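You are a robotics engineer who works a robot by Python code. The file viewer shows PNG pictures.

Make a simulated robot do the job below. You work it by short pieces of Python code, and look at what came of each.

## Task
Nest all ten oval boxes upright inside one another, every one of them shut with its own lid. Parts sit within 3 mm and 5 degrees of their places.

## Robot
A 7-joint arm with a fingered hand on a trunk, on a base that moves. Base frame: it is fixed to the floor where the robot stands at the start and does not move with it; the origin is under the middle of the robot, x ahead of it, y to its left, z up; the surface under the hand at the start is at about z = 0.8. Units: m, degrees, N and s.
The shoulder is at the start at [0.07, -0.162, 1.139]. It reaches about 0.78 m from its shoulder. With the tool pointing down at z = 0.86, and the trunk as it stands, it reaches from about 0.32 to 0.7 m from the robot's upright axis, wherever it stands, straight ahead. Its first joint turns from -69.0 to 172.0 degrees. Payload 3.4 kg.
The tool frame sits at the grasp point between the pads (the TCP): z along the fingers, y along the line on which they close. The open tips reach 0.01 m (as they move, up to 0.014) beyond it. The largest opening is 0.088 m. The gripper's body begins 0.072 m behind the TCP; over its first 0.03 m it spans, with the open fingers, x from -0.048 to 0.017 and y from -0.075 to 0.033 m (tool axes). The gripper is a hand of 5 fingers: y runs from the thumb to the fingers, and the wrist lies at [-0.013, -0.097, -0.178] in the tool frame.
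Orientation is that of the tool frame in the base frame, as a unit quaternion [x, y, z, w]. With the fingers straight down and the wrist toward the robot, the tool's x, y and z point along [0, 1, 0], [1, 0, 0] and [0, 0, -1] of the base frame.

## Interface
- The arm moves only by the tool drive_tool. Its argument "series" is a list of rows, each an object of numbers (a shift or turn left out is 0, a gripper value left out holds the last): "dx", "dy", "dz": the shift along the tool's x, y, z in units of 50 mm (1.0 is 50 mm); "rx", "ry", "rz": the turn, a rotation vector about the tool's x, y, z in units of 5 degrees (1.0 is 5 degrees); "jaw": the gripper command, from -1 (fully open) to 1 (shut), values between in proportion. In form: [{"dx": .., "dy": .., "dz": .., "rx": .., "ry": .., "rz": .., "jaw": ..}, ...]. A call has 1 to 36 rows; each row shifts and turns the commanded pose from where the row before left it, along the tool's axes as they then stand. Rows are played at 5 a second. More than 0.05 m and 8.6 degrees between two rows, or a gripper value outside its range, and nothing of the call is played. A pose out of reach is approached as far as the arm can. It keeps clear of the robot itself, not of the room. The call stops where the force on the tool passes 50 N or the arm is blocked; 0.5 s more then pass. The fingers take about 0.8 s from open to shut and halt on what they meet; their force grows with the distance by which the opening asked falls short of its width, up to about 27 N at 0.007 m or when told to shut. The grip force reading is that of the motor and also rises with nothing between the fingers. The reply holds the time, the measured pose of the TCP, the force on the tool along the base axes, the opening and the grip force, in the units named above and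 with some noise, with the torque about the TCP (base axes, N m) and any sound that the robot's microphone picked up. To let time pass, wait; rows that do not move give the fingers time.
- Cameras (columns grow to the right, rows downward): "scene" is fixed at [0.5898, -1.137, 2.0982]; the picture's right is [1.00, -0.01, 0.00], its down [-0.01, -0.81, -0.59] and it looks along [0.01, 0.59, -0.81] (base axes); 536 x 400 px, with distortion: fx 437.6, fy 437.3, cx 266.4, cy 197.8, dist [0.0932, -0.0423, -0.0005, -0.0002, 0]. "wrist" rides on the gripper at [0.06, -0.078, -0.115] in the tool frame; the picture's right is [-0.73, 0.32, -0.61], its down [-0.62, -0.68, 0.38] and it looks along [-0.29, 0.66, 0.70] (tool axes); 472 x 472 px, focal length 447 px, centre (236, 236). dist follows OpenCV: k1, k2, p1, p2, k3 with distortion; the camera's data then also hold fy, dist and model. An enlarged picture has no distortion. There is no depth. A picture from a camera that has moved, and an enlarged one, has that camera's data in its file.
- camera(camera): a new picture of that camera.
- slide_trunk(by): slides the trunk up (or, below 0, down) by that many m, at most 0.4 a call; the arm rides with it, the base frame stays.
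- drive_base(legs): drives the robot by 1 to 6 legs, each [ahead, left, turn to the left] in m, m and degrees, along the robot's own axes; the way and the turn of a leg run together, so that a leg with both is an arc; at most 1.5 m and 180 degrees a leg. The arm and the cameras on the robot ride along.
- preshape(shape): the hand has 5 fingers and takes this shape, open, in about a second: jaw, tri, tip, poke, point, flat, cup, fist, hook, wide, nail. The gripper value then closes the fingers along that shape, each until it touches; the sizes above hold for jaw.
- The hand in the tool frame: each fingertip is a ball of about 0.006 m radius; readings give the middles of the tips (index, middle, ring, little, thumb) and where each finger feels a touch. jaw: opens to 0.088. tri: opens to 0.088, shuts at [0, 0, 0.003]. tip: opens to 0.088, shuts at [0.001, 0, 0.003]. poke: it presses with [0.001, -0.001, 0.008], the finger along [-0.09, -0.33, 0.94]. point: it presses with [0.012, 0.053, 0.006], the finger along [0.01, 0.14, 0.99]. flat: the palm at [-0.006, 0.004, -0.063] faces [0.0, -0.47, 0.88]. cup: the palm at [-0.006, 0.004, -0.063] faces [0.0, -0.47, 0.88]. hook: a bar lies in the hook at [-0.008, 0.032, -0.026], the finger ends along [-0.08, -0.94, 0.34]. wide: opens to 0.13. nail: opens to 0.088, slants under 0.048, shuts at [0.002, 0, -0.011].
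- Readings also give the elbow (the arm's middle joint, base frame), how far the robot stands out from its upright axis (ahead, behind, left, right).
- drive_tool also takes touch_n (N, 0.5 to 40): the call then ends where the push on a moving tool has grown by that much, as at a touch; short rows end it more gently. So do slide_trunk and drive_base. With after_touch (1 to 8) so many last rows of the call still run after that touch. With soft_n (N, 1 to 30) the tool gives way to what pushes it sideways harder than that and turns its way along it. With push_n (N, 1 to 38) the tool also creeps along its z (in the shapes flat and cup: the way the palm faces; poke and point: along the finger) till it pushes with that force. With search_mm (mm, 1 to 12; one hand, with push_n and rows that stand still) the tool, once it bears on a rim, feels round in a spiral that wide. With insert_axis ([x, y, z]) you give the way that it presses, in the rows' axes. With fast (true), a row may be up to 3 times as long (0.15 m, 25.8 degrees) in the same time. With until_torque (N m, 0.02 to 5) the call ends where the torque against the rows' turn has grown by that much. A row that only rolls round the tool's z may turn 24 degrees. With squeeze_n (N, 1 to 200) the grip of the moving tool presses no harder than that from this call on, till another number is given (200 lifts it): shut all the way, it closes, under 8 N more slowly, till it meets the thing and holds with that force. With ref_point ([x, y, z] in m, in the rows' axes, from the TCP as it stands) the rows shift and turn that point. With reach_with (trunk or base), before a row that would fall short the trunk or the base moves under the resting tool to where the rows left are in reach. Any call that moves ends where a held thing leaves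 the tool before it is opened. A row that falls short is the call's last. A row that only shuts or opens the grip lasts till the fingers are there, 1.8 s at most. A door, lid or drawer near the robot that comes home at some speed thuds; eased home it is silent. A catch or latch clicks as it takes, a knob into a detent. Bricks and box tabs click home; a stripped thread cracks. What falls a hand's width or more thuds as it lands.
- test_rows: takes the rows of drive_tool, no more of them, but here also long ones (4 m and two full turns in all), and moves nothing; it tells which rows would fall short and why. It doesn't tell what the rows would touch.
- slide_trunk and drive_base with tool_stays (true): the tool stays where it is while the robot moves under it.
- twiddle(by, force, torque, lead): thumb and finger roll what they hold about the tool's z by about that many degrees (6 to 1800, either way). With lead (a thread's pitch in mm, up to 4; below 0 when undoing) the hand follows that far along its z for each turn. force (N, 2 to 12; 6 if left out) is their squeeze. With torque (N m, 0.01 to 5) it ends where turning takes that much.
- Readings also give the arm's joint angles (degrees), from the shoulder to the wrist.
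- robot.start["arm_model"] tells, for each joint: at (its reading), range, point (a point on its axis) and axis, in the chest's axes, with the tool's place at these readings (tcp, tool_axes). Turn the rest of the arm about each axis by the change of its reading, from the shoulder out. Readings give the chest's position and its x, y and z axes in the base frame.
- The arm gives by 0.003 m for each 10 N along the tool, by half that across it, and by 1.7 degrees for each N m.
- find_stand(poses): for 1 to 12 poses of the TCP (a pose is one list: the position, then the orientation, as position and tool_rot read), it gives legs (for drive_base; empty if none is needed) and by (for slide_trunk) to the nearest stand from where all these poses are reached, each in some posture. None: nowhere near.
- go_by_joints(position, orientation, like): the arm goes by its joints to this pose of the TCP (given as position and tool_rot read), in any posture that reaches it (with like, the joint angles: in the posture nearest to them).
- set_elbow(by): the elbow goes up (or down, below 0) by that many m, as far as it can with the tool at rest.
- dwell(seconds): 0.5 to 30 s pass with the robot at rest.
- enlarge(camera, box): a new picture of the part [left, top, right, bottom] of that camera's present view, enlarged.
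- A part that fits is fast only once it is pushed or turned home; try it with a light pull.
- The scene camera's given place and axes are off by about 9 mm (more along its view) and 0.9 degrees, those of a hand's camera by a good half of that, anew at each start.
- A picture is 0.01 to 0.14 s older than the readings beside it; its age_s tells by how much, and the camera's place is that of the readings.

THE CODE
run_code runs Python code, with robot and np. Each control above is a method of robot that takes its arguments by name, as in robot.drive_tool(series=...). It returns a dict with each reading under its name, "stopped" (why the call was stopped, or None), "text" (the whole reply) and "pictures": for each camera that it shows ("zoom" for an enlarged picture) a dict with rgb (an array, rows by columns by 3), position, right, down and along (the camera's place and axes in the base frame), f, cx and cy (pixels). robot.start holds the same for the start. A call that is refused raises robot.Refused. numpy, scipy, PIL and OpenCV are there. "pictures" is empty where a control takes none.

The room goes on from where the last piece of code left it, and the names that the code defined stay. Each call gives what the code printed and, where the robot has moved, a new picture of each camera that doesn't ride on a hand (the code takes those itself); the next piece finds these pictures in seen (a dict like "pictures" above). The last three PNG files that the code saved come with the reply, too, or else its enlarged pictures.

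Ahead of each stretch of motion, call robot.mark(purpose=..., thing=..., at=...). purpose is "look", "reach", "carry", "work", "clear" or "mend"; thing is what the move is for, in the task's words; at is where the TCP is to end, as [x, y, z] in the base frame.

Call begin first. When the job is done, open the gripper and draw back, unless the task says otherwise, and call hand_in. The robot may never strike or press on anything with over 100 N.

Request:
begin()

```text
The code runs in /workdir/runs/start0.
time_s: 0.0
position: [0.5468, -0.0347, 1.1581]
tool_rot: [0.707, 0.707, 0.001, -0.001]
wrist_force: [-0.9, 0.0, 0.3]
torque: [-0.01, -0.01, -0.01]
finger_gap: 0.0875
finger_force: 0.1
shape: jaw
fingertips: [[0.0049, 0.0485, 0.0015], [-0.0087, 0.0504, 0.0032], [-0.0228, 0.0505, 0.0], [-0.0358, 0.0476, -0.0157], [0.0, -0.0508, 0.0004]]
joint angles: [122.6, 25.3, -97.4, 90.3, -94.1, 80.8, -114.4]
elbow: [0.3178, -0.2669, 1.2944]
trunk travel left (down, up): [-0.625, 0.315]
robot x, y, heading: [-0.0007, -0.0058, 0.1]
stands out: [0.611, 0.261, 0.261, 0.335]
chest position: [0.0016, -0.0013, 1.1387]
chest axes: [[1.0, 0.0, -0.0009], [0.0, 1.0, 0.0012], [0.0009, -0.0012, 1.0]]
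at 0 s; pictures: scene
```

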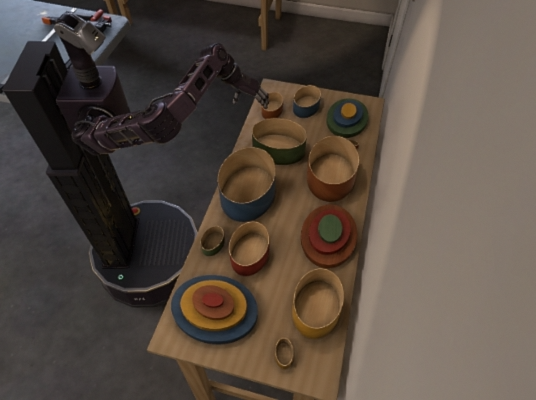

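```python
import json
print({k:v for k,v in robot.start.items() if k not in('pictures','text')})
for k,v in robot.start['pictures'].items(): print(k,{a:b for a,b in v.items() if a!='rgb'})
from PIL import Image
def save(p,name): Image.fromarray(np.asarray(p['rgb']).astype(np.uint8)).save(name)
r=robot.enlarge(camera='scene',box=[130,60,410,400]); z=r['pictures']['zoom']; print(z['rgb'].shape,{a:b for a,b in z.items() if a!='rgb'}); save(z,'z0.png')
r=robot.camera(camera='wrist'); w=r['pictures']['wrist']; save(w,'w0.png');print({a:b for a,b in w.items() if a!='rgb'})
```

```text
{'stopped': None, 'time_s': 0.0, 'position': [0.5468, -0.0347, 1.1581], 'tool_rot': [0.707, 0.707, 0.001, -0.001], 'wrist_force': [-0.9, 0.0, 0.3], 'torque': [-0.01, -0.01, -0.01], 'finger_gap': 0.0875, 'finger_force': 0.1, 'shape': 'jaw', 'fingertips': [[0.0049, 0.0485, 0.0015], [-0.0087, 0.0504, 0.0032], [-0.0228, 0.0505, 0.0], [-0.0358, 0.0476, -0.0157], [0.0, -0.0508, 0.0004]], 'joint angles': [122.6, 25.3, -97.4, 90.3, -94.1, 80.8, -114.4], 'elbow': [0.3178, -0.2669, 1.2944], 'trunk travel left (down, up)': [-0.625, 0.315], 'robot x, y, heading': [-0.0007, -0.0058, 0.1], 'stands out': [0.611, 0.261, 0.261, 0.335], 'chest position': [0.0016, -0.0013, 1.1387], 'chest axes': [[1.0, 0.0, -0.0009], [0.0, 1.0, 0.0012], [0.0009, -0.0012, 1.0]], 'arm_model': {'at': [122.59, 25.27, -97.37, 90.34, -94.1, 80.79, -114.35], 'range': [[-66.0, 170.0], [-23.0, 147.0], [-147.0, 147.0], [2.0, 144.0], [-164.0, 164.0], [-81.0, 81.0], [-172.0, 172.0]], 'point': [[0.0689, -0.0937, 0.0002], [0.0689, -0.1603, 0.0003], [0.1395, -0.1998, 0.0455], [0.3163, -0.2664, 0.1545], [0.3733, -0.2033, 0.1782], [0.4481, -0.0436, 0.1989], [0.4812, -0.0437, 0.155]], 'axis': [[0.0, -1.0, 0.0012], [0.5394, -0.001, -0.842], [0.7614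, -0.4263, 0.4883], [-0.4888, 0.1171, 0.8645], [0.4213, 0.8994, 0.1164], [-0.727, 0.4116, -0.5495], [0.6026, -0.001, -0.798]], 'slides': [False, False, False, False, False, False, False], 'tcp': [0.5451, -0.0312, 0.0211], 'tool_axes': [[0.0, 1.0, -0.0013], [1.0, 0.0, 0.001], [0.001, -0.0013, -1.0]]}}
scene {'position': array([ 0.5898, -1.137 ,  2.0982]), 'right': array([ 1.    , -0.0097,  0.    ]), 'down': array([-0.0079, -0.8066, -0.5911]), 'along': array([ 0.0058,  0.591 , -0.8066]), 'f': 437.6, 'cx': 266.4, 'cy': 197.8, 'fy': 437.3, 'dist': array([ 0.0932, -0.0423, -0.0005, -0.0002,  0.    ]), 'model': 'radial', 'age_s': 0.107}
wrist {'position': array([0.4692, 0.0252, 1.2733]), 'right': array([ 0.3247, -0.7266,  0.6055]), 'down': array([-0.6825, -0.6232, -0.3819]), 'along': array([ 0.6548, -0.2893, -0.6982]), 'f': 447.0, 'cx': 236.0, 'cy': 236.0, 'age_s': 0.114}
(396, 536, 3) {'position': array([ 0.5898, -1.137 ,  2.0982]), 'right': array([ 1.    , -0.0097,  0.    ]), 'down': array([-0.0079, -0.8066, -0.5911]), 'along': array([ 0.0058,  0.591 , -0.8066]), 'f': 515.7, 'cx': 263.8, 'cy': 160.9, 'age_s': 0.107}
{'position': array([0.4692, 0.0252, 1.2733]), 'right': array([ 0.3247, -0.7266,  0.6055]), 'down': array([-0.6825, -0.6232, -0.3819]), 'along': array([ 0.6548, -0.2893, -0.6982]), 'f': 447.0, 'cx': 236.0, 'cy': 236.0, 'age_s': 0.114}
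at 0 s; pictures: z0.png, w0.png
```

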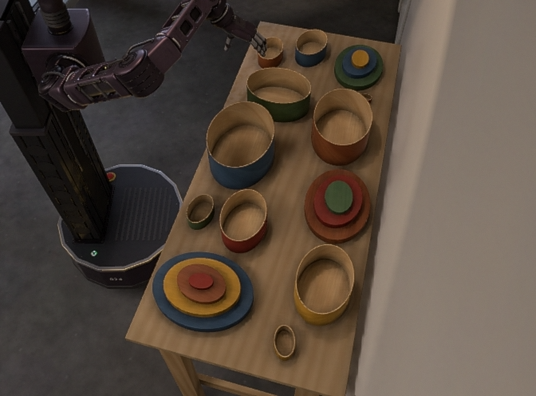

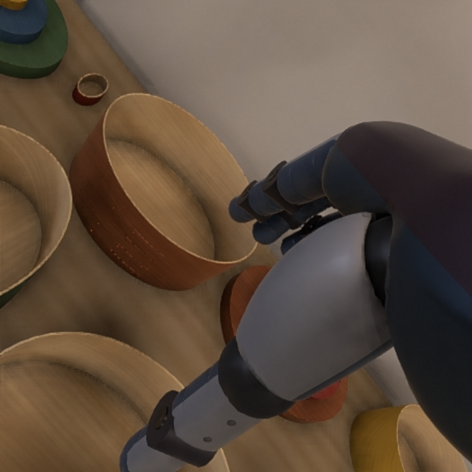

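```python
Z={}
def zoom(name,box,cam='scene',sv=True):
    r=robot.enlarge(camera=cam,box=box); z=r['pictures']['zoom']; Z[name]=z
    if sv: save(z,name+'.png')
    return z
for n,b in dict(za=[245,70,379,170],zb=[205,125,365,245],zc=[190,205,350,325]).items():
    z=zoom(n,b); print(z['rgb'].shape,z['f'],z['cx'],z['cy'])
```

```text
(396, 536, 3) 1744.6 87.5 505.5
(396, 536, 3) 1445.0 207.0 239.7
(396, 536, 3) 1451.8 256.0 -23.9
at 0 s; pictures: za.png, zb.png, zc.png
```

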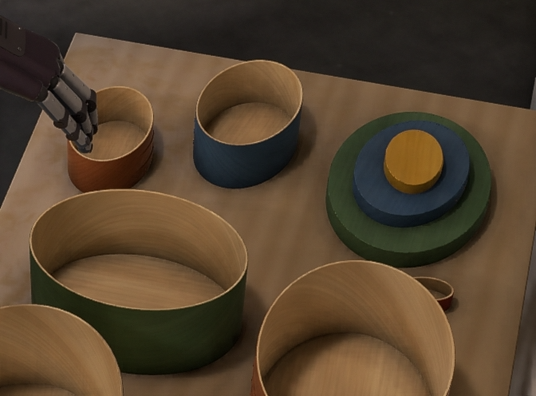

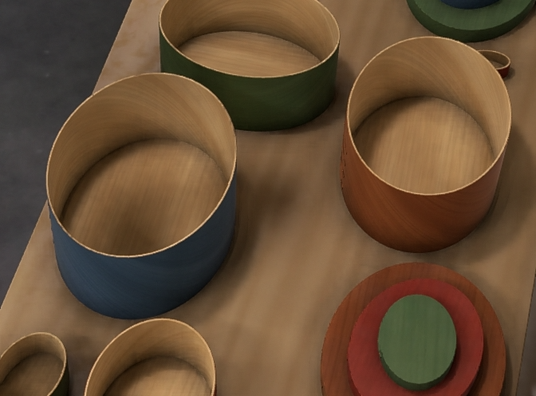

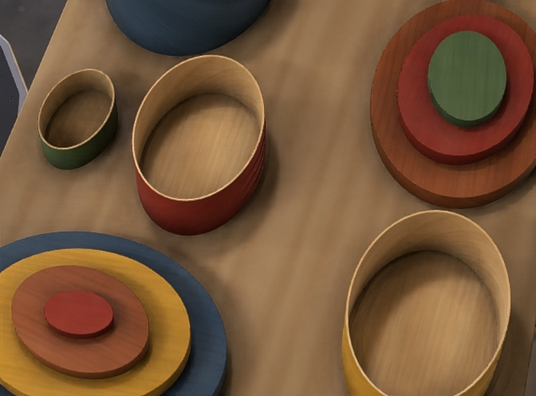

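```python
for n,b in dict(zd=[145,260,279,360],ze=[240,265,374,400],zf=[285,190,375,275]).items():
    z=zoom(n,b); print(z['rgb'].shape,z['f'],z['cx'],z['cy'])
```

```text
(396, 536, 3) 1753.1 483.8 -247.4
(396, 536, 3) 1310.0 147.4 -200.1
(396, 536, 3) 2039.8 -27.1 36.4
at 0 s; pictures: zd.png, ze.png, zf.png
```

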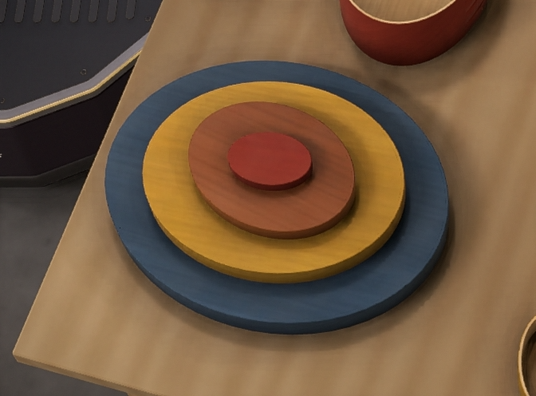

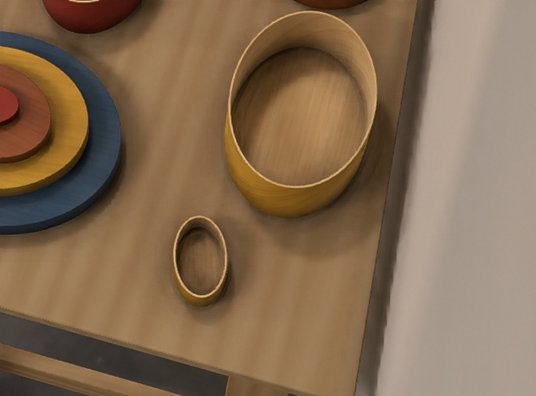

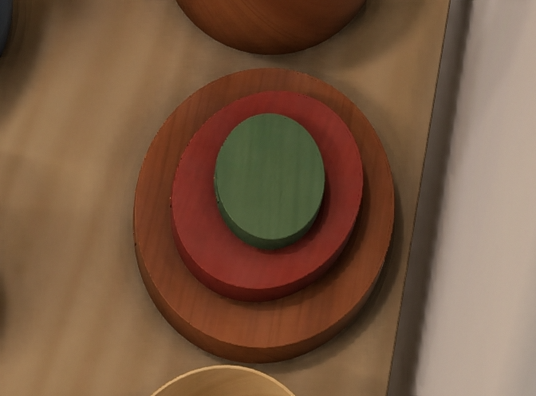

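```python
import cv2, time
from scipy.spatial.transform import Rotation as Rot
from scipy import ndimage as ndi, optimize as opt
FM=2600.
def mosaic(box=(140,60,400,400),cam='scene',step=(80,58),size=(89,66)):
    l,t,r_,b=box
    zs=[]
    xs=np.arange(l,r_-size[0]+step[0],step[0]); ys=np.arange(t,b-size[1]+step[1],step[1])
    for y in ys:
        for x in xs:
            x=min(x,536-size[0]); y=min(y,400-size[1])
            zs.append(robot.enlarge(camera=cam,box=[int(x),int(y),int(x+size[0]),int(y+size[1])])['pictures']['zoom'])
    # bounds in normalised coords
    u0=min(-z['cx']/z['f'] for z in zs); u1=max((z['rgb'].shape[1]-z['cx'])/z['f'] for z in zs)
    v0=min(-z['cy']/z['f'] for z in zs); v1=max((z['rgb'].shape[0]-z['cy'])/z['f'] for z in zs)
    W=int((u1-u0)*FM); H=int((v1-v0)*FM); cx=-u0*FM; cy=-v0*FM
    acc=np.zeros((H,W,3),np.float32); wt=np.zeros((H,W),np.float32)
    for z in zs:
        s=FM/z['f']; M=np.array([[s,0,cx-s*z['cx']],[0,s,cy-s*z['cy']]])
        h,w=z['rgb'].shape[:2]
        ww=np.minimum.outer(np.minimum(np.arange(h),h-1-np.arange(h)),np.minimum(np.arange(w),w-1-np.arange(w))).astype(np.float32).clip(0,30)+1e-3
        a=cv2.warpAffine(z['rgb'].astype(np.float32),M,(W,H),flags=cv2.INTER_CUBIC); k=cv2.warpAffine(ww,M,(W,H))
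        acc+=a*k[...,None]; wt+=k
    out=dict(zs[0]); out.update(rgb=(acc/np.maximum(wt,1e-6)[...,None]).clip(0,255).astype(np.uint8),f=FM,cx=cx,cy=cy)
    return out
t=time.time(); M0=mosaic(); print(time.time()-t, M0['rgb'].shape, M0['cx'],M0['cy']); save(M0,'m0.png')
import os; print(os.getcwd())
```

```text
16.375417470932007 (1999, 1940, 3) 748.8673139158576 812.9361509091596
/workdir/runs/start0
at 0 s; pictures: m0.png
```

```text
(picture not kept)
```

```python
def camR(c): 
    R=np.array([c['right'],c['down'],c['along']],float); U,_,Vt=np.linalg.svd(R); return U@Vt
def proj(c,P):
    q=(np.atleast_2d(P)-c['position'])@camR(c).T
    return np.c_[c['f']*q[:,0]/q[:,2]+c['cx'],c['f']*q[:,1]/q[:,2]+c['cy']]
def ray(c,uv):
    uv=np.atleast_2d(uv).astype(float); d=np.c_[(uv[:,0]-c['cx'])/c['f'],(uv[:,1]-c['cy'])/c['f'],np.ones(len(uv))]@camR(c); return d/np.linalg.norm(d,axis=1)[:,None]
def back(c,uv,z):
    d=ray(c,uv); t=(z-c['position'][2])/d[:,2]; return c['position']+d*t[:,None]
def ell(x,y,yaw,a,b,z,t):
    cs,sn=np.cos(np.radians(yaw)),np.sin(np.radians(yaw)); u=a*np.cos(t); v=b*np.sin(t)
    return np.c_[x+cs*u-sn*v,y+sn*u+cs*v,np.full(len(t),z)]
def edist(P,x,y,yaw,a,b):
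    cs,sn=np.cos(np.radians(yaw)),np.sin(np.radians(yaw)); dx=P[:,0]-x; dy=P[:,1]-y
    u=cs*dx+sn*dy; v=-sn*dx+cs*dy; k=np.sqrt((u/a)**2+(v/b)**2); g=np.sqrt((u/a**2)**2+(v/b**2)**2)/k
    return (k-1)/g
S=1940/1902
rimpts={
'B10':[(645,503),(740,538),(785,640),(735,762),(590,826),(490,785),(452,690),(520,555)],
'B9':[(1128,439),(1225,478),(1270,578),(1225,680),(1125,717),(1025,675),(983,578),(1030,478)],
'B8':[(785,335),(900,362),(968,438),(925,492),(830,510),(715,484),(651,410),(695,352)],
'B7':[(1048,1209),(1140,1250),(1180,1365),(1130,1495),(1025,1550),(930,1505),(893,1400),(940,1268)],
'B6':[(655,936),(722,965),(748,1035),(705,1145),(612,1190),(545,1160),(519,1088),(565,982)],
'B5':[(987,147),(1030,160),(1048,195),(1020,248),(957,269),(912,255),(894,222),(920,172)],
'B4':[(778,185),(815,197),(830,230),(808,277),(760,293),(720,280),(707,250),(745,193)],
'B3':[(442,961),(475,974),(485,1005),(455,1070),(395,1099),(363,1085),(352,1052),(385,987)],
'B2':[(834,1607),(872,1630),(888,1688),(873,1743),(838,1764),(802,1740),(787,1682),(800,1628)],
}
basepts={'B10':[(598,937),(520,910),(700,898)],'B9':[(1108,820),(1030,795),(1190,790)],'B8':[(830,605),(900,594),(940,570)],'B7':[(1010,1609),(940,1580),(1090,1570)],
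'B6':[(615,1252),(565,1235),(680,1226)],'B5':[(950,333),(910,322),(1000,318)],'B4':[(730,336),(712,320),(810,320)],'B3':[(402,1136),(375,1126),(450,1112)],'B2':[(837,1781),(812,1770),(862,1770)]}
ZT=0.8
G={}
for k in rimpts:
    rp=np.array(rimpts[k])*S; bp=np.array(basepts[k])*S
    P=back(M0,rp,ZT+0.06); c=P.mean(0); 
    best=None
    for y0 in (0,45,90,135):
        f=lambda p:np.r_[edist(back(M0,rp,ZT+p[5]),*p[:5]),edist(back(M0,bp,ZT),*p[:5])]
        rr=np.linalg.norm(P-c,axis=1).mean()
        s=opt.least_squares(f,[c[0],c[1],y0,rr*1.2,rr*.8,0.06],x_scale=[1,1,500,1,1,1])
        if best is None or s.cost<best.cost: best=s
    p=best.x
    if p[3]<p[4]: p[3],p[4]=p[4],p[3]; p[2]+=90
    p[2]%=180
    G[k]=p; print(k,np.round(p[:2],4),round(p[2],1),'L,W,H',np.round([2*p[3],2*p[4],p[5]],4),np.round(np.abs(best.fun).max(),4))
print(back(M0,np.array([(717,106),(1415,226),(49,1668),(1140,1940)])*S,ZT))
```

```text
B10 [ 0.5308 -0.1641] 74.4 L,W,H [0.2535 0.193  0.1131] 0.0018
B9 [ 0.8439 -0.0915] 76.9 L,W,H [0.2303 0.1754 0.104 ] 0.0008
B8 [0.6499 0.0529] 164.0 L,W,H [0.211  0.1552 0.0926] 0.0007
B7 [ 0.7489 -0.6089] 69.3 L,W,H [0.1891 0.1397 0.081 ] 0.0017
B6 [ 0.5416 -0.4183] 71.7 L,W,H [0.1657 0.1205 0.0723] 0.0011
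B5 [0.7758 0.2979] 59.6 L,W,H [0.1403 0.1028 0.0611] 0.0009
B4 [0.6286 0.2812] 72.5 L,W,H [0.1186 0.0872 0.0474] 0.0012
B3 [ 0.4164 -0.3785] 63.2 L,W,H [0.0977 0.0664 0.0408] 0.0013
B2 [ 0.6442 -0.7483] 89.8 L,W,H [0.0765 0.0499 0.029 ] 0.0003
[[ 0.59211203  0.48929265  0.8       ]
 [ 1.11852664  0.34392552  0.8       ]
 [ 0.24779119 -0.72760988  0.8       ]
 [ 0.78535587 -0.86101975  0.8       ]]
at 0 s; pictures: none, as the robot has not moved
```

```python
z=zoom('zh',[205,60,294,126],sv=False)
im=cv2.resize(z['rgb'],None,fx=2,fy=2,interpolation=cv2.INTER_CUBIC)
im=(255*(im/255.)**0.6).astype(np.uint8)
st=robot.start
def toolpose(r): return np.array(r['position']),Rot.from_quat(r['tool_rot']).as_matrix()
p,R=toolpose(st)
for t_ in st['fingertips']:
    uv=proj(z,p+R@np.array(t_))[0]*2+0.5; cv2.circle(im,tuple(int(v) for v in uv),4,(255,0,0),-1)
Image.fromarray(im).save('zh.png')
z=zoom('zw1',[200,120,400,320],cam='wrist',sv=False); Image.fromarray((255*(cv2.resize(z['rgb'],None,fx=2,fy=2)/255.)**0.6).astype(np.uint8)).save('zw1.png')
z=zoom('zw2',[90,272,290,472],cam='wrist',sv=False); Image.fromarray((255*(cv2.resize(z['rgb'],None,fx=2,fy=2)/255.)**0.6).astype(np.uint8)).save('zw2.png')
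print(z['rgb'].shape)
```

```text
(472, 472, 3)
at 0 s; pictures: zh.png, zw1.png, zw2.png
```

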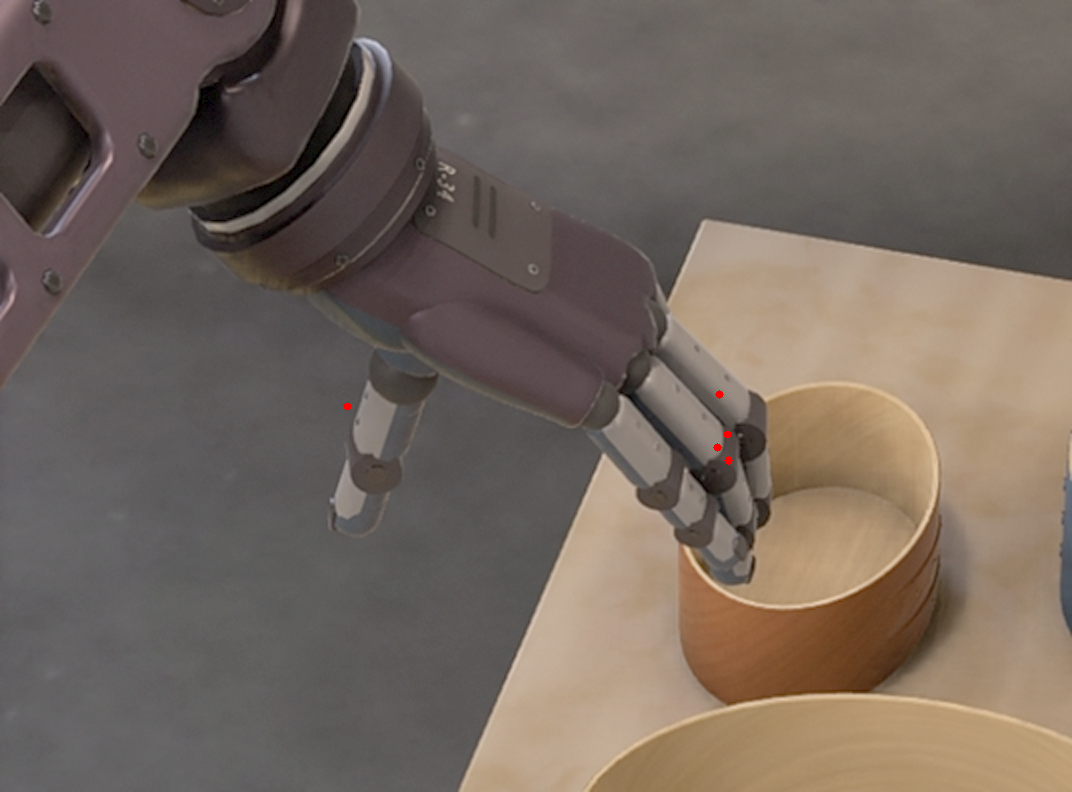

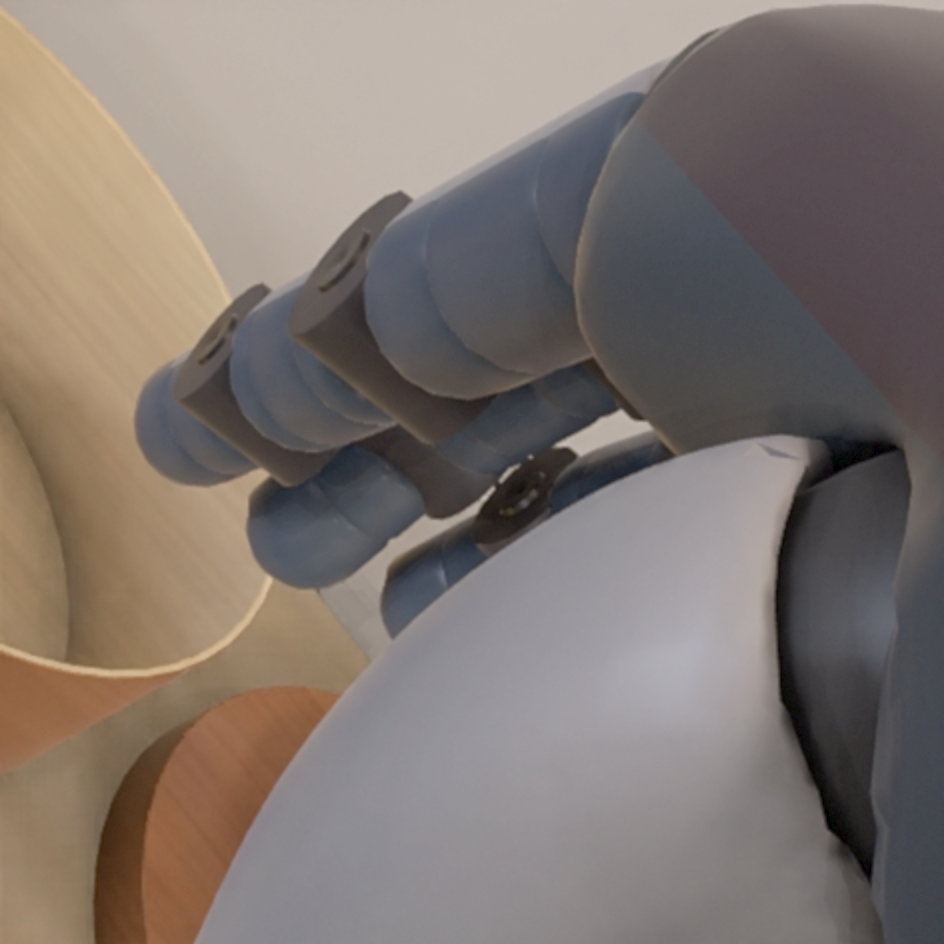

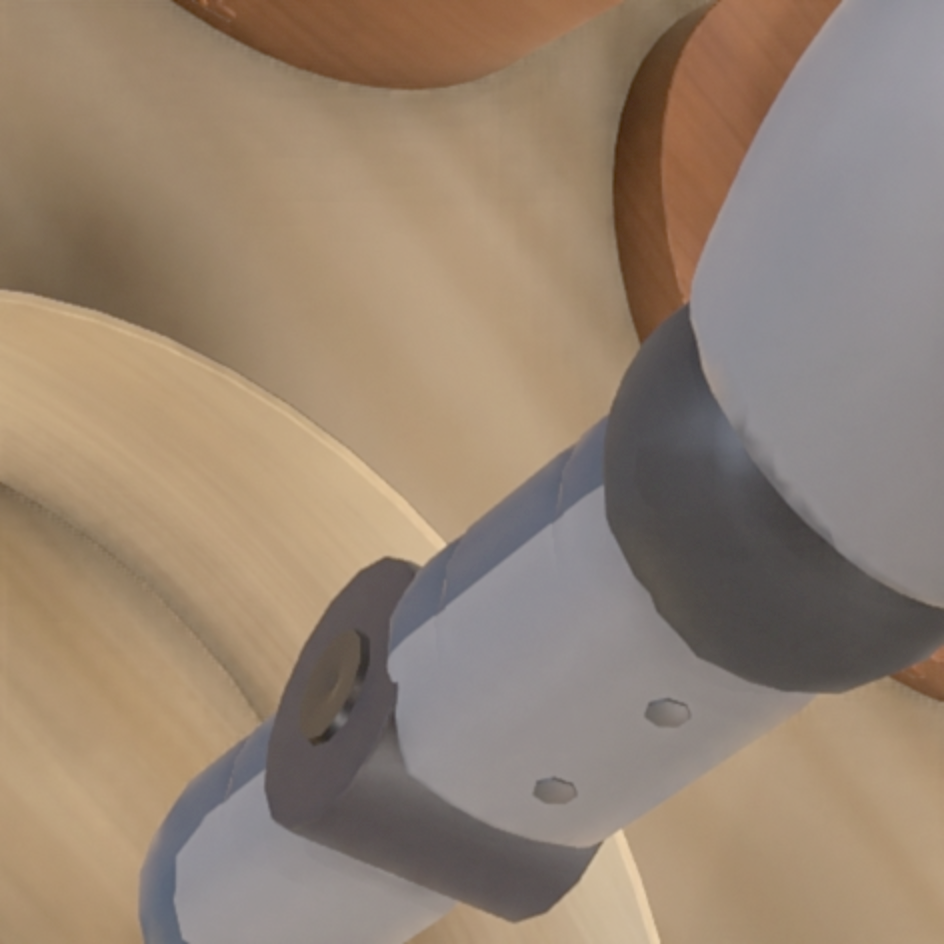

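```python
for i in range(4):
    r=robot.camera(camera='wrist'); w=r['pictures']['wrist']
    print(w['position'],w['along'],w['right'],[ (k,r[k]) for k in r if k not in('pictures','text')])
print(r['text'])
```

```text
[0.4692 0.0252 1.2733] [ 0.6548 -0.2893 -0.6982] [ 0.3247 -0.7266  0.6055] [('stopped', None), ('taken', '')]
[0.4692 0.0252 1.2733] [ 0.6548 -0.2893 -0.6982] [ 0.3247 -0.7266  0.6055] [('stopped', None), ('taken', '')]
[0.4692 0.0252 1.2733] [ 0.6548 -0.2893 -0.6982] [ 0.3247 -0.7266  0.6055] [('stopped', None), ('taken', '')]
[0.4692 0.0252 1.2733] [ 0.6548 -0.2893 -0.6982] [ 0.3247 -0.7266  0.6055] [('stopped', None), ('taken', '')]
taken
at 0 s; pictures: none, as the robot has not moved
```

```python
def mosaic2(cam,box,k):
    """sharp undistorted picture of box at k times"""
    Wc,Hc=(536,400) if cam=='scene' else (472,472)
    sw,sh=int(Wc/k),int(Hc/k*(0.99 if cam=='scene' else 1))
    l,t,r_,b=[int(v) for v in box]; l=max(l,0);t=max(t,0);r_=min(r_,Wc);b=min(b,Hc)
    def st(a0,a1,s,lim):
        if a1-a0<=s: return [int(np.clip((a0+a1-s)//2,0,lim-s))]
        n=int(np.ceil((a1-a0-s)/(s*0.88)))+1; return np.round(np.linspace(a0,a1-s,n)).astype(int)
    zs=[robot.enlarge(camera=cam,box=[int(x),int(y),int(x+sw),int(y+sh)])['pictures']['zoom'] for y in st(t,b,sh,Hc) for x in st(l,r_,sw,Wc)]
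    F=(437.6 if cam=='scene' else 447.)*k
    u0=min(-z['cx']/z['f'] for z in zs); u1=max((z['rgb'].shape[1]-1-z['cx'])/z['f'] for z in zs)
    v0=min(-z['cy']/z['f'] for z in zs); v1=max((z['rgb'].shape[0]-1-z['cy'])/z['f'] for z in zs)
    W=int((u1-u0)*F); H=int((v1-v0)*F); cx=-u0*F; cy=-v0*F
    acc=np.zeros((H,W,3),np.float32); wt=np.zeros((H,W),np.float32)
    for z in zs:
        s=F/z['f']; M=np.array([[s,0,cx-s*z['cx']],[0,s,cy-s*z['cy']]])
        h,w=z['rgb'].shape[:2]
        ww=(np.minimum.outer(np.minimum(np.arange(h),h-1-np.arange(h)),np.minimum(np.arange(w),w-1-np.arange(w))).astype(np.float32)-2).clip(0,30)+1e-3
        a=cv2.warpAffine(z['rgb'].astype(np.float32),M,(W,H),flags=cv2.INTER_CUBIC,borderMode=cv2.BORDER_REPLICATE); kk=cv2.warpAffine(ww,M,(W,H))
        acc+=a*kk[...,None]; wt+=kk
    out=dict(zs[0]); out.update(rgb=(acc/np.maximum(wt,1e-6)[...,None]).clip(0,255).astype(np.uint8),f=F,cx=cx,cy=cy,cam=cam)
    return out
M0['cam']='scene'
W0=mosaic2('wrist',[0,0,472,472],3); save(W0,'w0.png'); print(W0['rgb'].shape)
lidpts={
'L10':[(420,1245),(590,1295),(682,1440),(620,1570),(455,1626),(270,1560),(184,1415),(250,1295)],
'L7':[(425,1276),(560,1315),(619,1420),(565,1515),(435,1554),(300,1505),(238,1410),(295,1315)],
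'L4':[(400,1304),(495,1338),(546,1420),(510,1475),(445,1491),(350,1455),(305,1380),(335,1322)],
'L1':[(420,1347),(466,1360),(484,1390),(465,1416),(424,1426),(380,1414),(362,1387),(380,1359)],
'L9':[(1105,837),(1215,885),(1260,1010),(1200,1140),(1090,1186),(985,1135),(936,1015),(990,888)],
'L6':[(1115,865),(1192,897),(1221,975),(1180,1070),(1088,1113),(1015,1080),(982,1000),(1025,902)],
'L3':[(1105,893),(1152,915),(1174,972),(1153,1030),(1107,1051),(1058,1028),(1036,972),(1057,916)],
'L8':[(1210,222),(1290,250),(1325,320),(1285,395),(1195,427),(1115,398),(1084,335),(1120,256)],
'L5':[(1215,234),(1270,253),(1293,298),(1262,352),(1200,373),(1145,354),(1123,310),(1152,256)],
'L2':[(1212,248),(1242,260),(1254,289),(1241,317),(1210,328),(1181,316),(1169,288),(1182,259)]}
ztop={'L10':.017,'L7':.032,'L4':.044,'L1':.053,'L9':.017,'L6':.031,'L3':.042,'L8':.016,'L5':.029,'L2':.039}
for k in lidpts:
    P=back(M0,np.array(lidpts[k])*S,ZT+ztop[k]); c=P.mean(0); rr=np.linalg.norm(P-c,axis=1).mean()
    best=min((opt.least_squares(lambda p:edist(P,*p),[c[0],c[1],y0,rr*1.2,rr*.8],x_scale=[1,1,500,1,1]) for y0 in(0,60,120)),key=lambda s:s.cost); p=best.x
    if p[3]<p[4]: p[3],p[4]=p[4],p[3]; p[2]+=90
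    p[2]%=180; G[k]=np.r_[p,ztop[k]]; print(k,np.round(p[:2],4),round(p[2],1),'L,W',np.round([2*p[3],2*p[4]],4),np.round(np.abs(best.fun).max(),4))
```

```text
(1414, 1414, 3)
L10 [ 0.4361 -0.6074] 163.6 L,W [0.268  0.2043] 0.0016
L7 [ 0.4358 -0.605 ] 169.9 L,W [0.2005 0.1505] 0.0019
L4 [ 0.4337 -0.6025] 153.2 L,W [0.1337 0.0929] 0.0006
L1 [ 0.4339 -0.6014] 174.3 L,W [0.0633 0.0429] 0.0003
L9 [ 0.8122 -0.3501] 73.1 L,W [0.2427 0.1862] 0.0013
L6 [ 0.8127 -0.346 ] 65.1 L,W [0.1764 0.1333] 0.0009
L3 [ 0.8135 -0.3437] 80.2 L,W [0.109  0.0795] 0.0004
L8 [0.9426 0.2254] 66.6 L,W [0.2189 0.1677] 0.0007
L5 [0.9441 0.2314] 62.0 L,W [0.1507 0.1158] 0.0005
L2 [0.9457 0.2355] 76.5 L,W [0.0845 0.0603] 0.0001
at 0 s; pictures: w0.png
```

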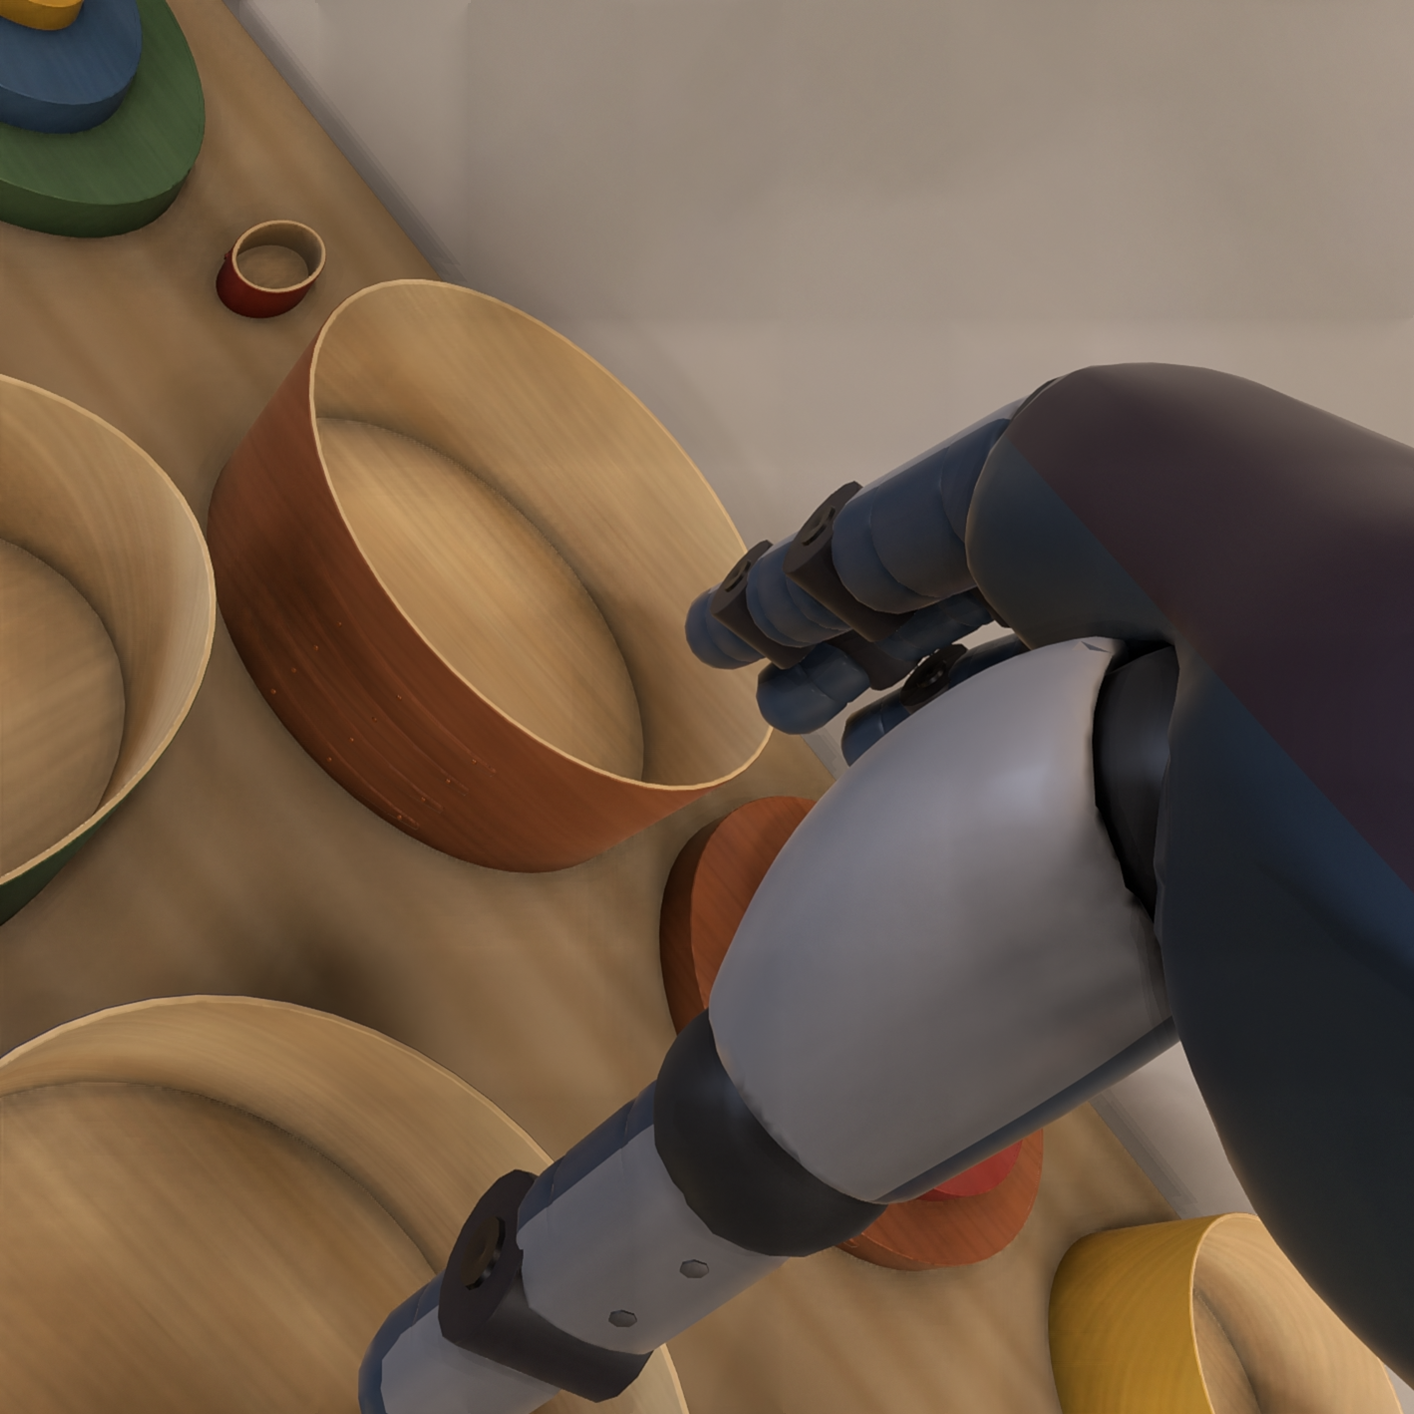

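```python
WT=0.0025
# object state: x,y,yaw,a,b,z0,z1
O={}
for k,p in G.items():
    if k[0]=='B': O[k]=np.r_[p[:3],p[3]+.001,p[4]+.001,ZT,ZT+p[5]]
below={'L10':None,'L7':'L10','L4':'L7','L1':'L4','L9':None,'L6':'L9','L3':'L6','L8':None,'L5':'L8','L2':'L5'}
for k,bb in below.items(): O[k]=np.r_[G[k][:5],ZT+(ztop[bb] if bb else 0),ZT+ztop[k]]
def curve(o,kind):
    x,y,yaw,a,b,z0,z1=o
    if kind in('ro','to'): return (x,y,yaw,a,b,z1)
    if kind=='ri': return (x,y,yaw,a-WT,b-WT,z1)
    if kind=='bo': return (x,y,yaw,a,b,z0)
def visible(c,P,k,objs):
    C=c['position']; ok=np.ones(len(P),bool)
    for j,o in objs.items():
        if j==k: continue
        for z in np.linspace(o[5],o[6],6 if j[0]=='B' else 2):
            s=(z-P[:,2])/(C[2]-P[:,2]); Q=P+(C-P)*s[:,None]
            d=edist(Q,*o[:5])
            if j[0]=='B':
                if z==o[5]: dmin=d.copy()*0+1e3; dmax=-dmin
                m=s>-1e-4
                dmin=np.where(m,np.minimum(dmin,d),dmin); dmax=np.where(m,np.maximum(dmax,d),dmax)
            else: ok&=~((s>1e-3)&(d<0.002))
        if j[0]=='B': ok&=~((dmin<0.002)&(dmax>-0.004))
    return ok
def prep(c):
    if 'lab' not in c:
        g=(c['rgb'].astype(np.float32)/255)**0.7
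        c['lab']=cv2.GaussianBlur(g,(0,0),1.0)
    return c['lab']
def samp(im,uv):
    sh=uv.shape[:-1]; u=uv.reshape(-1,2)
    return np.stack([ndi.map_coordinates(im[...,i],[u[:,1],u[:,0]],order=1,mode='nearest') for i in range(3)],-1).reshape(*sh,3)
def snap(c,cv_,kind,k,objs,w,n=180,thr=0.008,mask=None):
    t=np.linspace(0,2*np.pi,n,endpoint=False)
    P=ell(*cv_,t); x,y,yaw,a,b,z=cv_
    P2=ell(x,y,yaw,a+1e-4,b+1e-4,z,t); uv=proj(c,P); T=proj(c,ell(*cv_,t+1e-3))-uv; T/=np.linalg.norm(T,axis=1)[:,None]
    N=np.c_[T[:,1],-T[:,0]]; N*=np.sign(np.sum(N*(proj(c,P2)-uv),1))[:,None]
    ok=visible(c,P,k,objs); H,W=c['rgb'].shape[:2]
    ok&=(uv[:,0]>6)&(uv[:,0]<W-7)&(uv[:,1]>6)&(uv[:,1]<H-7)&((P-c['position'])@c['along']>0.02)
    if kind=='bo':
        nn=(P2-P)[:,:2]; nn/=np.linalg.norm(nn,axis=1)[:,None]; v=c['position']-P; v/=np.linalg.norm(v,axis=1)[:,None]
        ok&=np.sum(nn*v[:,:2],1)>0.2
    mask=c.get('mask') if mask is None else mask
    if mask is not None: ok&=~mask[uv[:,1].clip(0,H-1).astype(int),uv[:,0].clip(0,W-1).astype(int)]
    uv,N,T=uv[ok],N[ok],T[ok]
    if len(uv)==0: return np.zeros((0,2))
    s=np.arange(-w-1,w+1.01,0.25); im=prep(c)
    pr=sum(samp(im,uv[:,None,:]+s[None,:,None]*N[:,None,:]+e*T[:,None,:]) for e in(-2,0,2))/3
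    d=np.gradient(pr,0.25,axis=1)
    if kind=='ro': g=-(d[...,0]+d[...,1])/2
    elif kind=='ri': g=(d[...,0]+d[...,1])/2
    elif kind=='bo':
        ch=pr/(pr.sum(-1,keepdims=True)+0.05); g=np.linalg.norm(np.gradient(ch,0.25,axis=1),axis=-1)+0.3*np.linalg.norm(d,axis=-1)
    else: g=np.linalg.norm(d,axis=-1)
    i=g[:,4:-4].argmax(1)+4; gm=g[np.arange(len(i)),i]; good=(gm>thr*(0.5 if kind=='bo' else 1))&(i>4)&(i<len(s)-5)
    return (uv+s[i][:,None]*N)[good]
def pxres(c,uv,cv_):
    P=back(c,uv,cv_[5]); d=edist(P,*cv_[:5])
    gx=edist(back(c,uv+[1,0],cv_[5]),*cv_[:5])-d; gy=edist(back(c,uv+[0,1],cv_[5]),*cv_[:5])-d
    return d/np.hypot(gx,gy)
def track(c,k,kind,objs,ws=(8,4,2),free=(0,1,2,3,4),cv0=None):
    cv_=np.array(curve(objs[k],kind) if cv0 is None else cv0,float); free=list(free); sc=np.array([1,1,500,1,1,1.]); c0=cv_.copy()
    for w in ws:
        uv=snap(c,cv_,kind,k,objs,w)
        if len(uv)<10: return np.zeros((0,2)),cv_
        def f(p):
            q=cv_.copy(); q[free]=p; return np.r_[pxres(c,uv,q),((q-c0)/sc/0.01)[free]]
        s=opt.least_squares(f,cv_[free],x_scale=sc[free],loss='cauchy',f_scale=max(w/4,0.5)); cv_[free]=s.x
    r=pxres(c,uv,cv_); return uv[np.abs(r)<1.5],cv_
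def extract(c,objs,keys,ws=(8,4,2)):
    E={}
    for k in keys:
        kd='ro' if k[0]=='B' else 'to'
        uv,cv_=track(c,k,kd,objs,ws)
        if len(uv)<15: continue
        E[k,kd]=uv
        if k[0]=='B':
            c2=cv_.copy(); c2[3:5]-=WT; uv,_=track(c,k,'ri',objs,(3,2),cv0=c2)
            if len(uv)>15: E[k,'ri']=uv
        c2=cv_.copy(); c2[5]=objs[k][5]; uv,c3=track(c,k,'bo',objs,(8,4,2),free=(5,),cv0=c2)
        if len(uv)>10: E[k,'bo']=uv
    return E
def showE(c,E,name,crop=None,scale=1,objs=None):
    im=c['rgb'].copy(); col={'ro':(0,255,0),'ri':(255,0,255),'bo':(0,255,255),'to':(0,255,0)}
    for (k,kd),uv in E.items():
        for u in uv: cv2.circle(im,(int(round(u[0])),int(round(u[1]))),1,col[kd],-1)
    if objs:
        for k,o in objs.items():
            for z in o[5:7]:
                P=ell(*o[:5],z,np.linspace(0,2*np.pi,100))
                if ((P-c['position'])@c['along']).min()>0.02: cv2.polylines(im,[np.round(proj(c,P)*16).astype(np.int32)],True,(255,255,255),1,cv2.LINE_AA,4)
    if crop: im=im[crop[1]:crop[3],crop[0]:crop[2]]
    if scale!=1: im=cv2.resize(im,None,fx=scale,fy=scale,interpolation=cv2.INTER_AREA if scale<1 else cv2.INTER_CUBIC)
    Image.fromarray(im).save(name)
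E0=extract(M0,O,list(O)); print({k:len(v) for k,v in E0.items()}); showE(M0,E0,'e0.png',crop=(150,100,1450,1850))
```

```text
{('B10', 'ro'): 180, ('B10', 'ri'): 172, ('B10', 'bo'): 64, ('B9', 'ro'): 180, ('B9', 'ri'): 180, ('B9', 'bo'): 66, ('B8', 'ro'): 180, ('B8', 'ri'): 180, ('B8', 'bo'): 38, ('B7', 'ro'): 179, ('B7', 'ri'): 179, ('B7', 'bo'): 44, ('B6', 'ro'): 180, ('B6', 'ri'): 180, ('B6', 'bo'): 56, ('B5', 'ro'): 176, ('B5', 'ri'): 179, ('B5', 'bo'): 73, ('B4', 'ro'): 149, ('B4', 'ri'): 149, ('B4', 'bo'): 38, ('B3', 'ro'): 180, ('B3', 'ri'): 180, ('B3', 'bo'): 64, ('B2', 'ro'): 180, ('B2', 'ri'): 180, ('B2', 'bo'): 39, ('L10', 'to'): 179, ('L10', 'bo'): 44, ('L7', 'to'): 177, ('L4', 'to'): 177, ('L1', 'to'): 180, ('L1', 'bo'): 58, ('L9', 'to'): 171, ('L9', 'bo'): 60, ('L6', 'to'): 179, ('L3', 'to'): 170, ('L8', 'to'): 175, ('L8', 'bo'): 59, ('L5', 'to'): 180, ('L2', 'to'): 175}
at 0 s; pictures: e0.png
```

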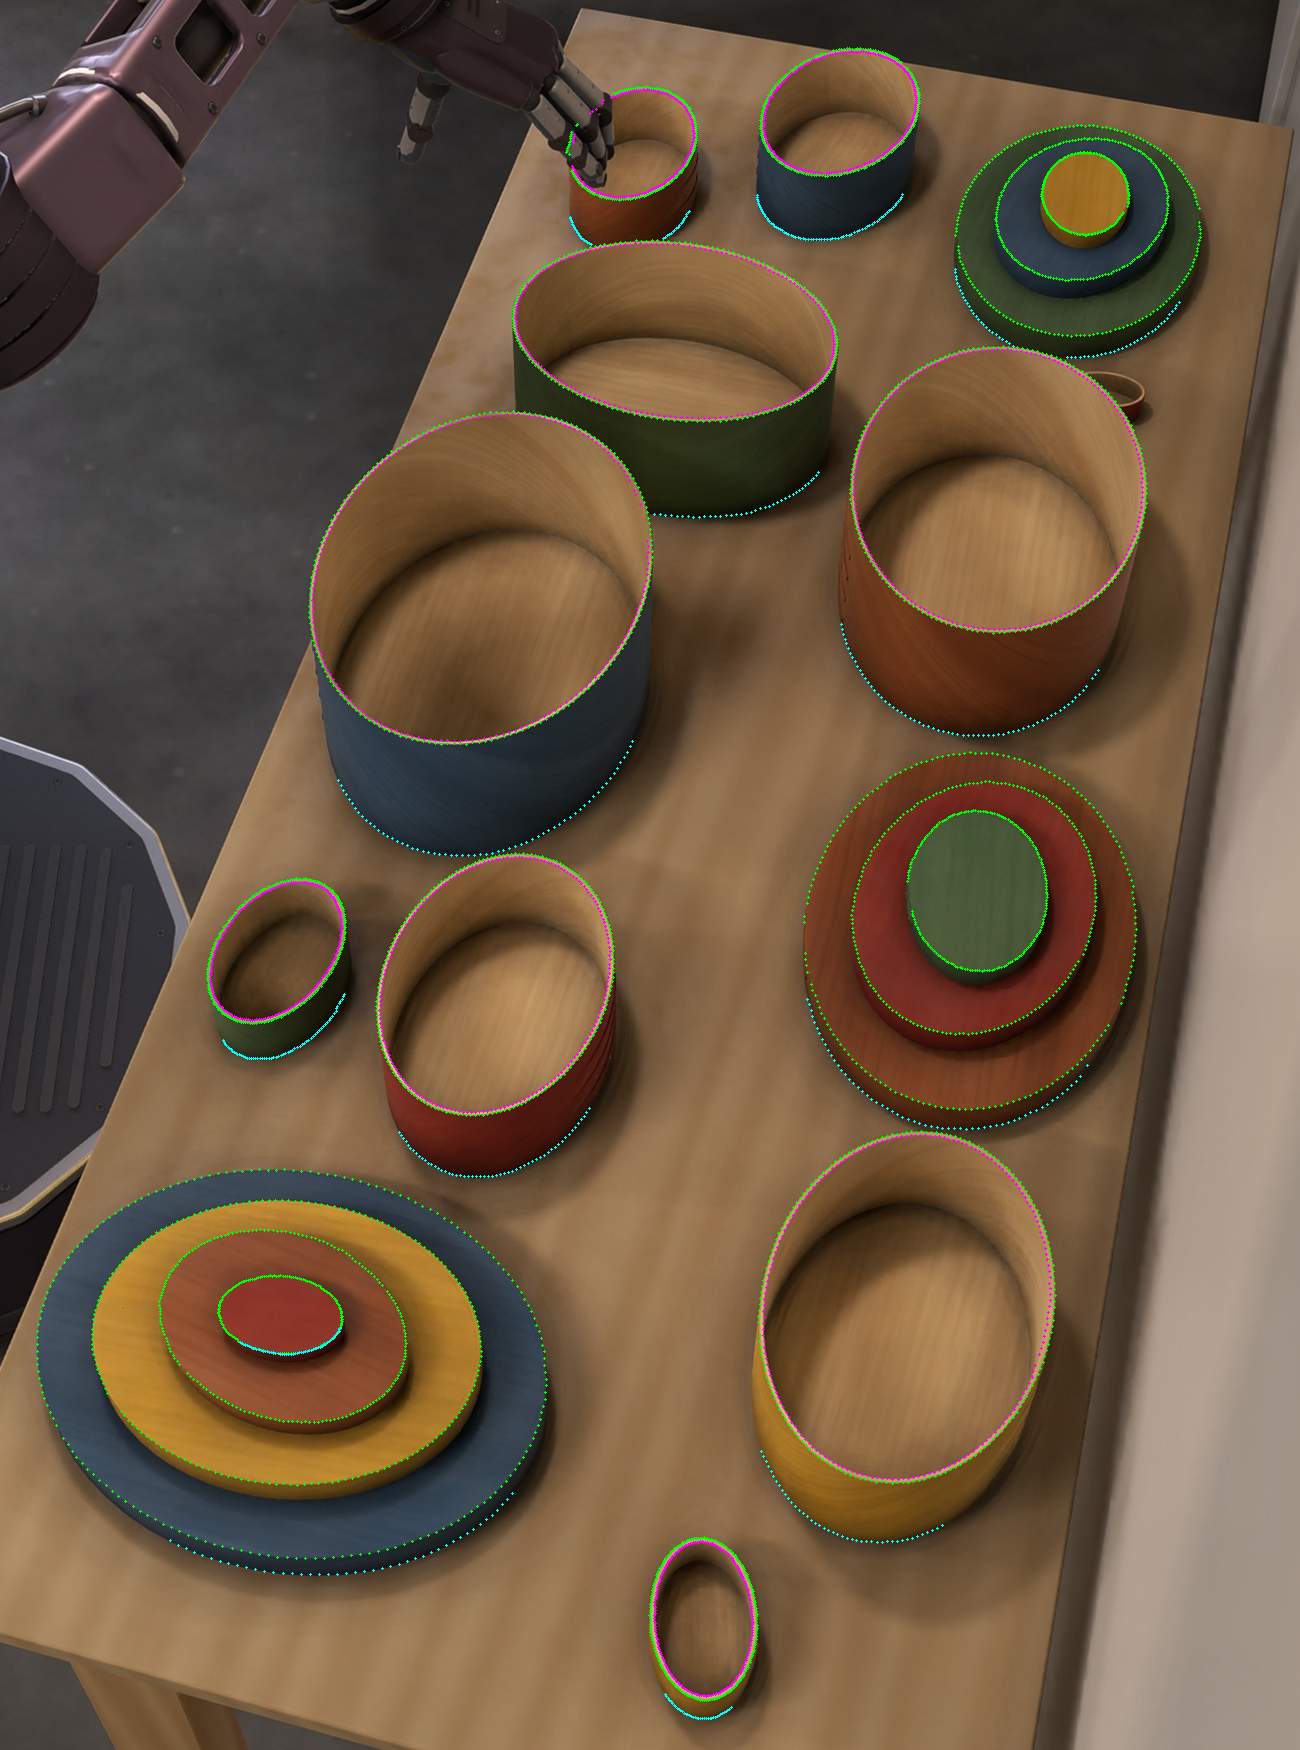

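```python
def visible(c,P,k,objs):
    C=c['position']; ok=np.ones(len(P),bool)
    for j,o in objs.items():
        if j==k or o[6]<P[:,2].min()+0.004 and j[0]=='L': continue
        if j[0]=='L' and k[0]=='L' and k in objs and o[6]<objs[k][6]: continue
        dmin=np.full(len(P),1e3); dmax=-dmin
        for z in np.linspace(o[5],o[6],10 if j[0]=='B' else 2):
            s=(z-P[:,2])/(C[2]-P[:,2]); Q=P+(C-P)*np.maximum(s,0)[:,None]
            d=edist(Q,*o[:5]); m=o[6]>P[:,2]
            dmin=np.where(m,np.minimum(dmin,d),dmin); dmax=np.where(m,np.maximum(dmax,d),dmax)
        if j[0]=='B': ok&=~((dmin<0.001)&(dmax>-0.003))
        else: ok&=~(dmin<0.001)
    return ok
CAL={'scene':np.zeros(6),'wrist':np.zeros(6)}
def cal(c,d=None):
    raw=c.get('raw',c); d=CAL[raw['cam']] if d is None else d
    R=camR(raw); R2=Rot.from_rotvec(np.radians(d[:3])).as_matrix()@R
    if 'lab' not in raw: prep(raw)
    o=dict(raw); o.update(raw=raw,right=R2[0],down=R2[1],along=R2[2],position=raw['position']+R.T@d[3:]); return o
man=[('B9','ro',[(415,280),(560,330),(700,490),(760,750),(690,790),(560,755),(400,610),(325,480),(312,370),(350,300)]),
('B9','bo',[(225,600),(300,730),(420,835),(530,872)]),
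('B8','ro',[(0,376),(110,425),(195,520),(215,600),(195,700),(120,800),(0,885)]),
('B10','ro',[(0,1055),(100,1008),(200,996),(350,1020),(480,1090),(550,1160),(685,1400)]),
('L8','to',[(205,110),(185,170),(110,204),(0,178),(168,0)]),
('L5','to',[(140,40),(120,85),(55,105),(0,90)]),
('B7','ro',[(1240,1214),(1205,1235),(1193,1310),(1200,1400)]),
('L9','to',[(790,797),(720,835),(691,920),(700,1000),(1040,1150),(1020,1210),(940,1243),(860,1230)])]
EW={(k,kd):np.array(v,float) for k,kd,v in man}
p0,R0=toolpose(st); tips0=p0+np.array(st['fingertips'])@R0.T
zh=Z['zh']; zh['cam']='scene'
PT=[(W0,tips0[0],(725,630),3),(W0,tips0[1],(797,695),3),(W0,tips0[4],(432,1385),8),(zh,tips0[4],(357/2,510/2),2),(zh,tips0[3],(724/2,563/2),4)]
def rough():
    keys=list(O)
    def f(p):
        cs=cal(M0,p[:6]); cw=cal(W0,p[6:12]); r=[p[:3]/0.7,p[3:6]/0.007,p[6:9]/0.4,p[9:12]/0.004,[(p[12])/0.01]]
        cache={}
        for (k,kd),uv in EW.items():
            cv_=np.array(curve(O[k],kd)); t=np.linspace(0,6.28,12,endpoint=False)
            # move the curve with the scene calibration
            ctr=back(cs,proj(M0,np.r_[cv_[:2],O[k][6]]),O[k][6]+p[12])[0]
            cv_[:2]=ctr[:2]; cv_[5]+=p[12]; r.append(pxres(cw,uv,cv_)/5)
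        for c,P,uv,sg in PT: r.append((proj(cal(c,p[:6] if c['cam']=='scene' else p[6:12]),P)[0]-uv)/sg)
        return np.concatenate(r)
    s=opt.least_squares(f,np.zeros(13),x_scale=np.r_[[1]*3,[.01]*3,[1]*3,[.01]*4]); return s
s=rough(); print(np.round(s.x,4),np.round(s.fun[13:],1))
```

```text
[-0.3631 -0.1887 -0.0501 -0.0076 -0.0216  0.0116 -0.0052  0.4051 -0.4046
  0.0087  0.003  -0.0035 -0.0008] [ 1.2  0.2 -3.3 -0.3  1.2  1.6  1.5  2.5  2.5  2.2  1.2  0.1  0.4  1.
  0.9  0.1 -1.  -1.  -0.1  0.4  1.1  1.1  0.9  0.   0.4  1.1  0.6  2.
  1.3  0.4 -0.3 -1.2  1.2  2.1  1.2  0.4 -0.3 -0.1  0.1 -0.1  1.8 -0.6
 -3.2 -1.9 -1.2  1.9  0.9 -2.9 -0.5  1.2  1.1 -0.6 -1.5 -0.9  0.3 -0.7
  0.6  0.5 -0.9]
at 0 s; pictures: none, as the robot has not moved
```

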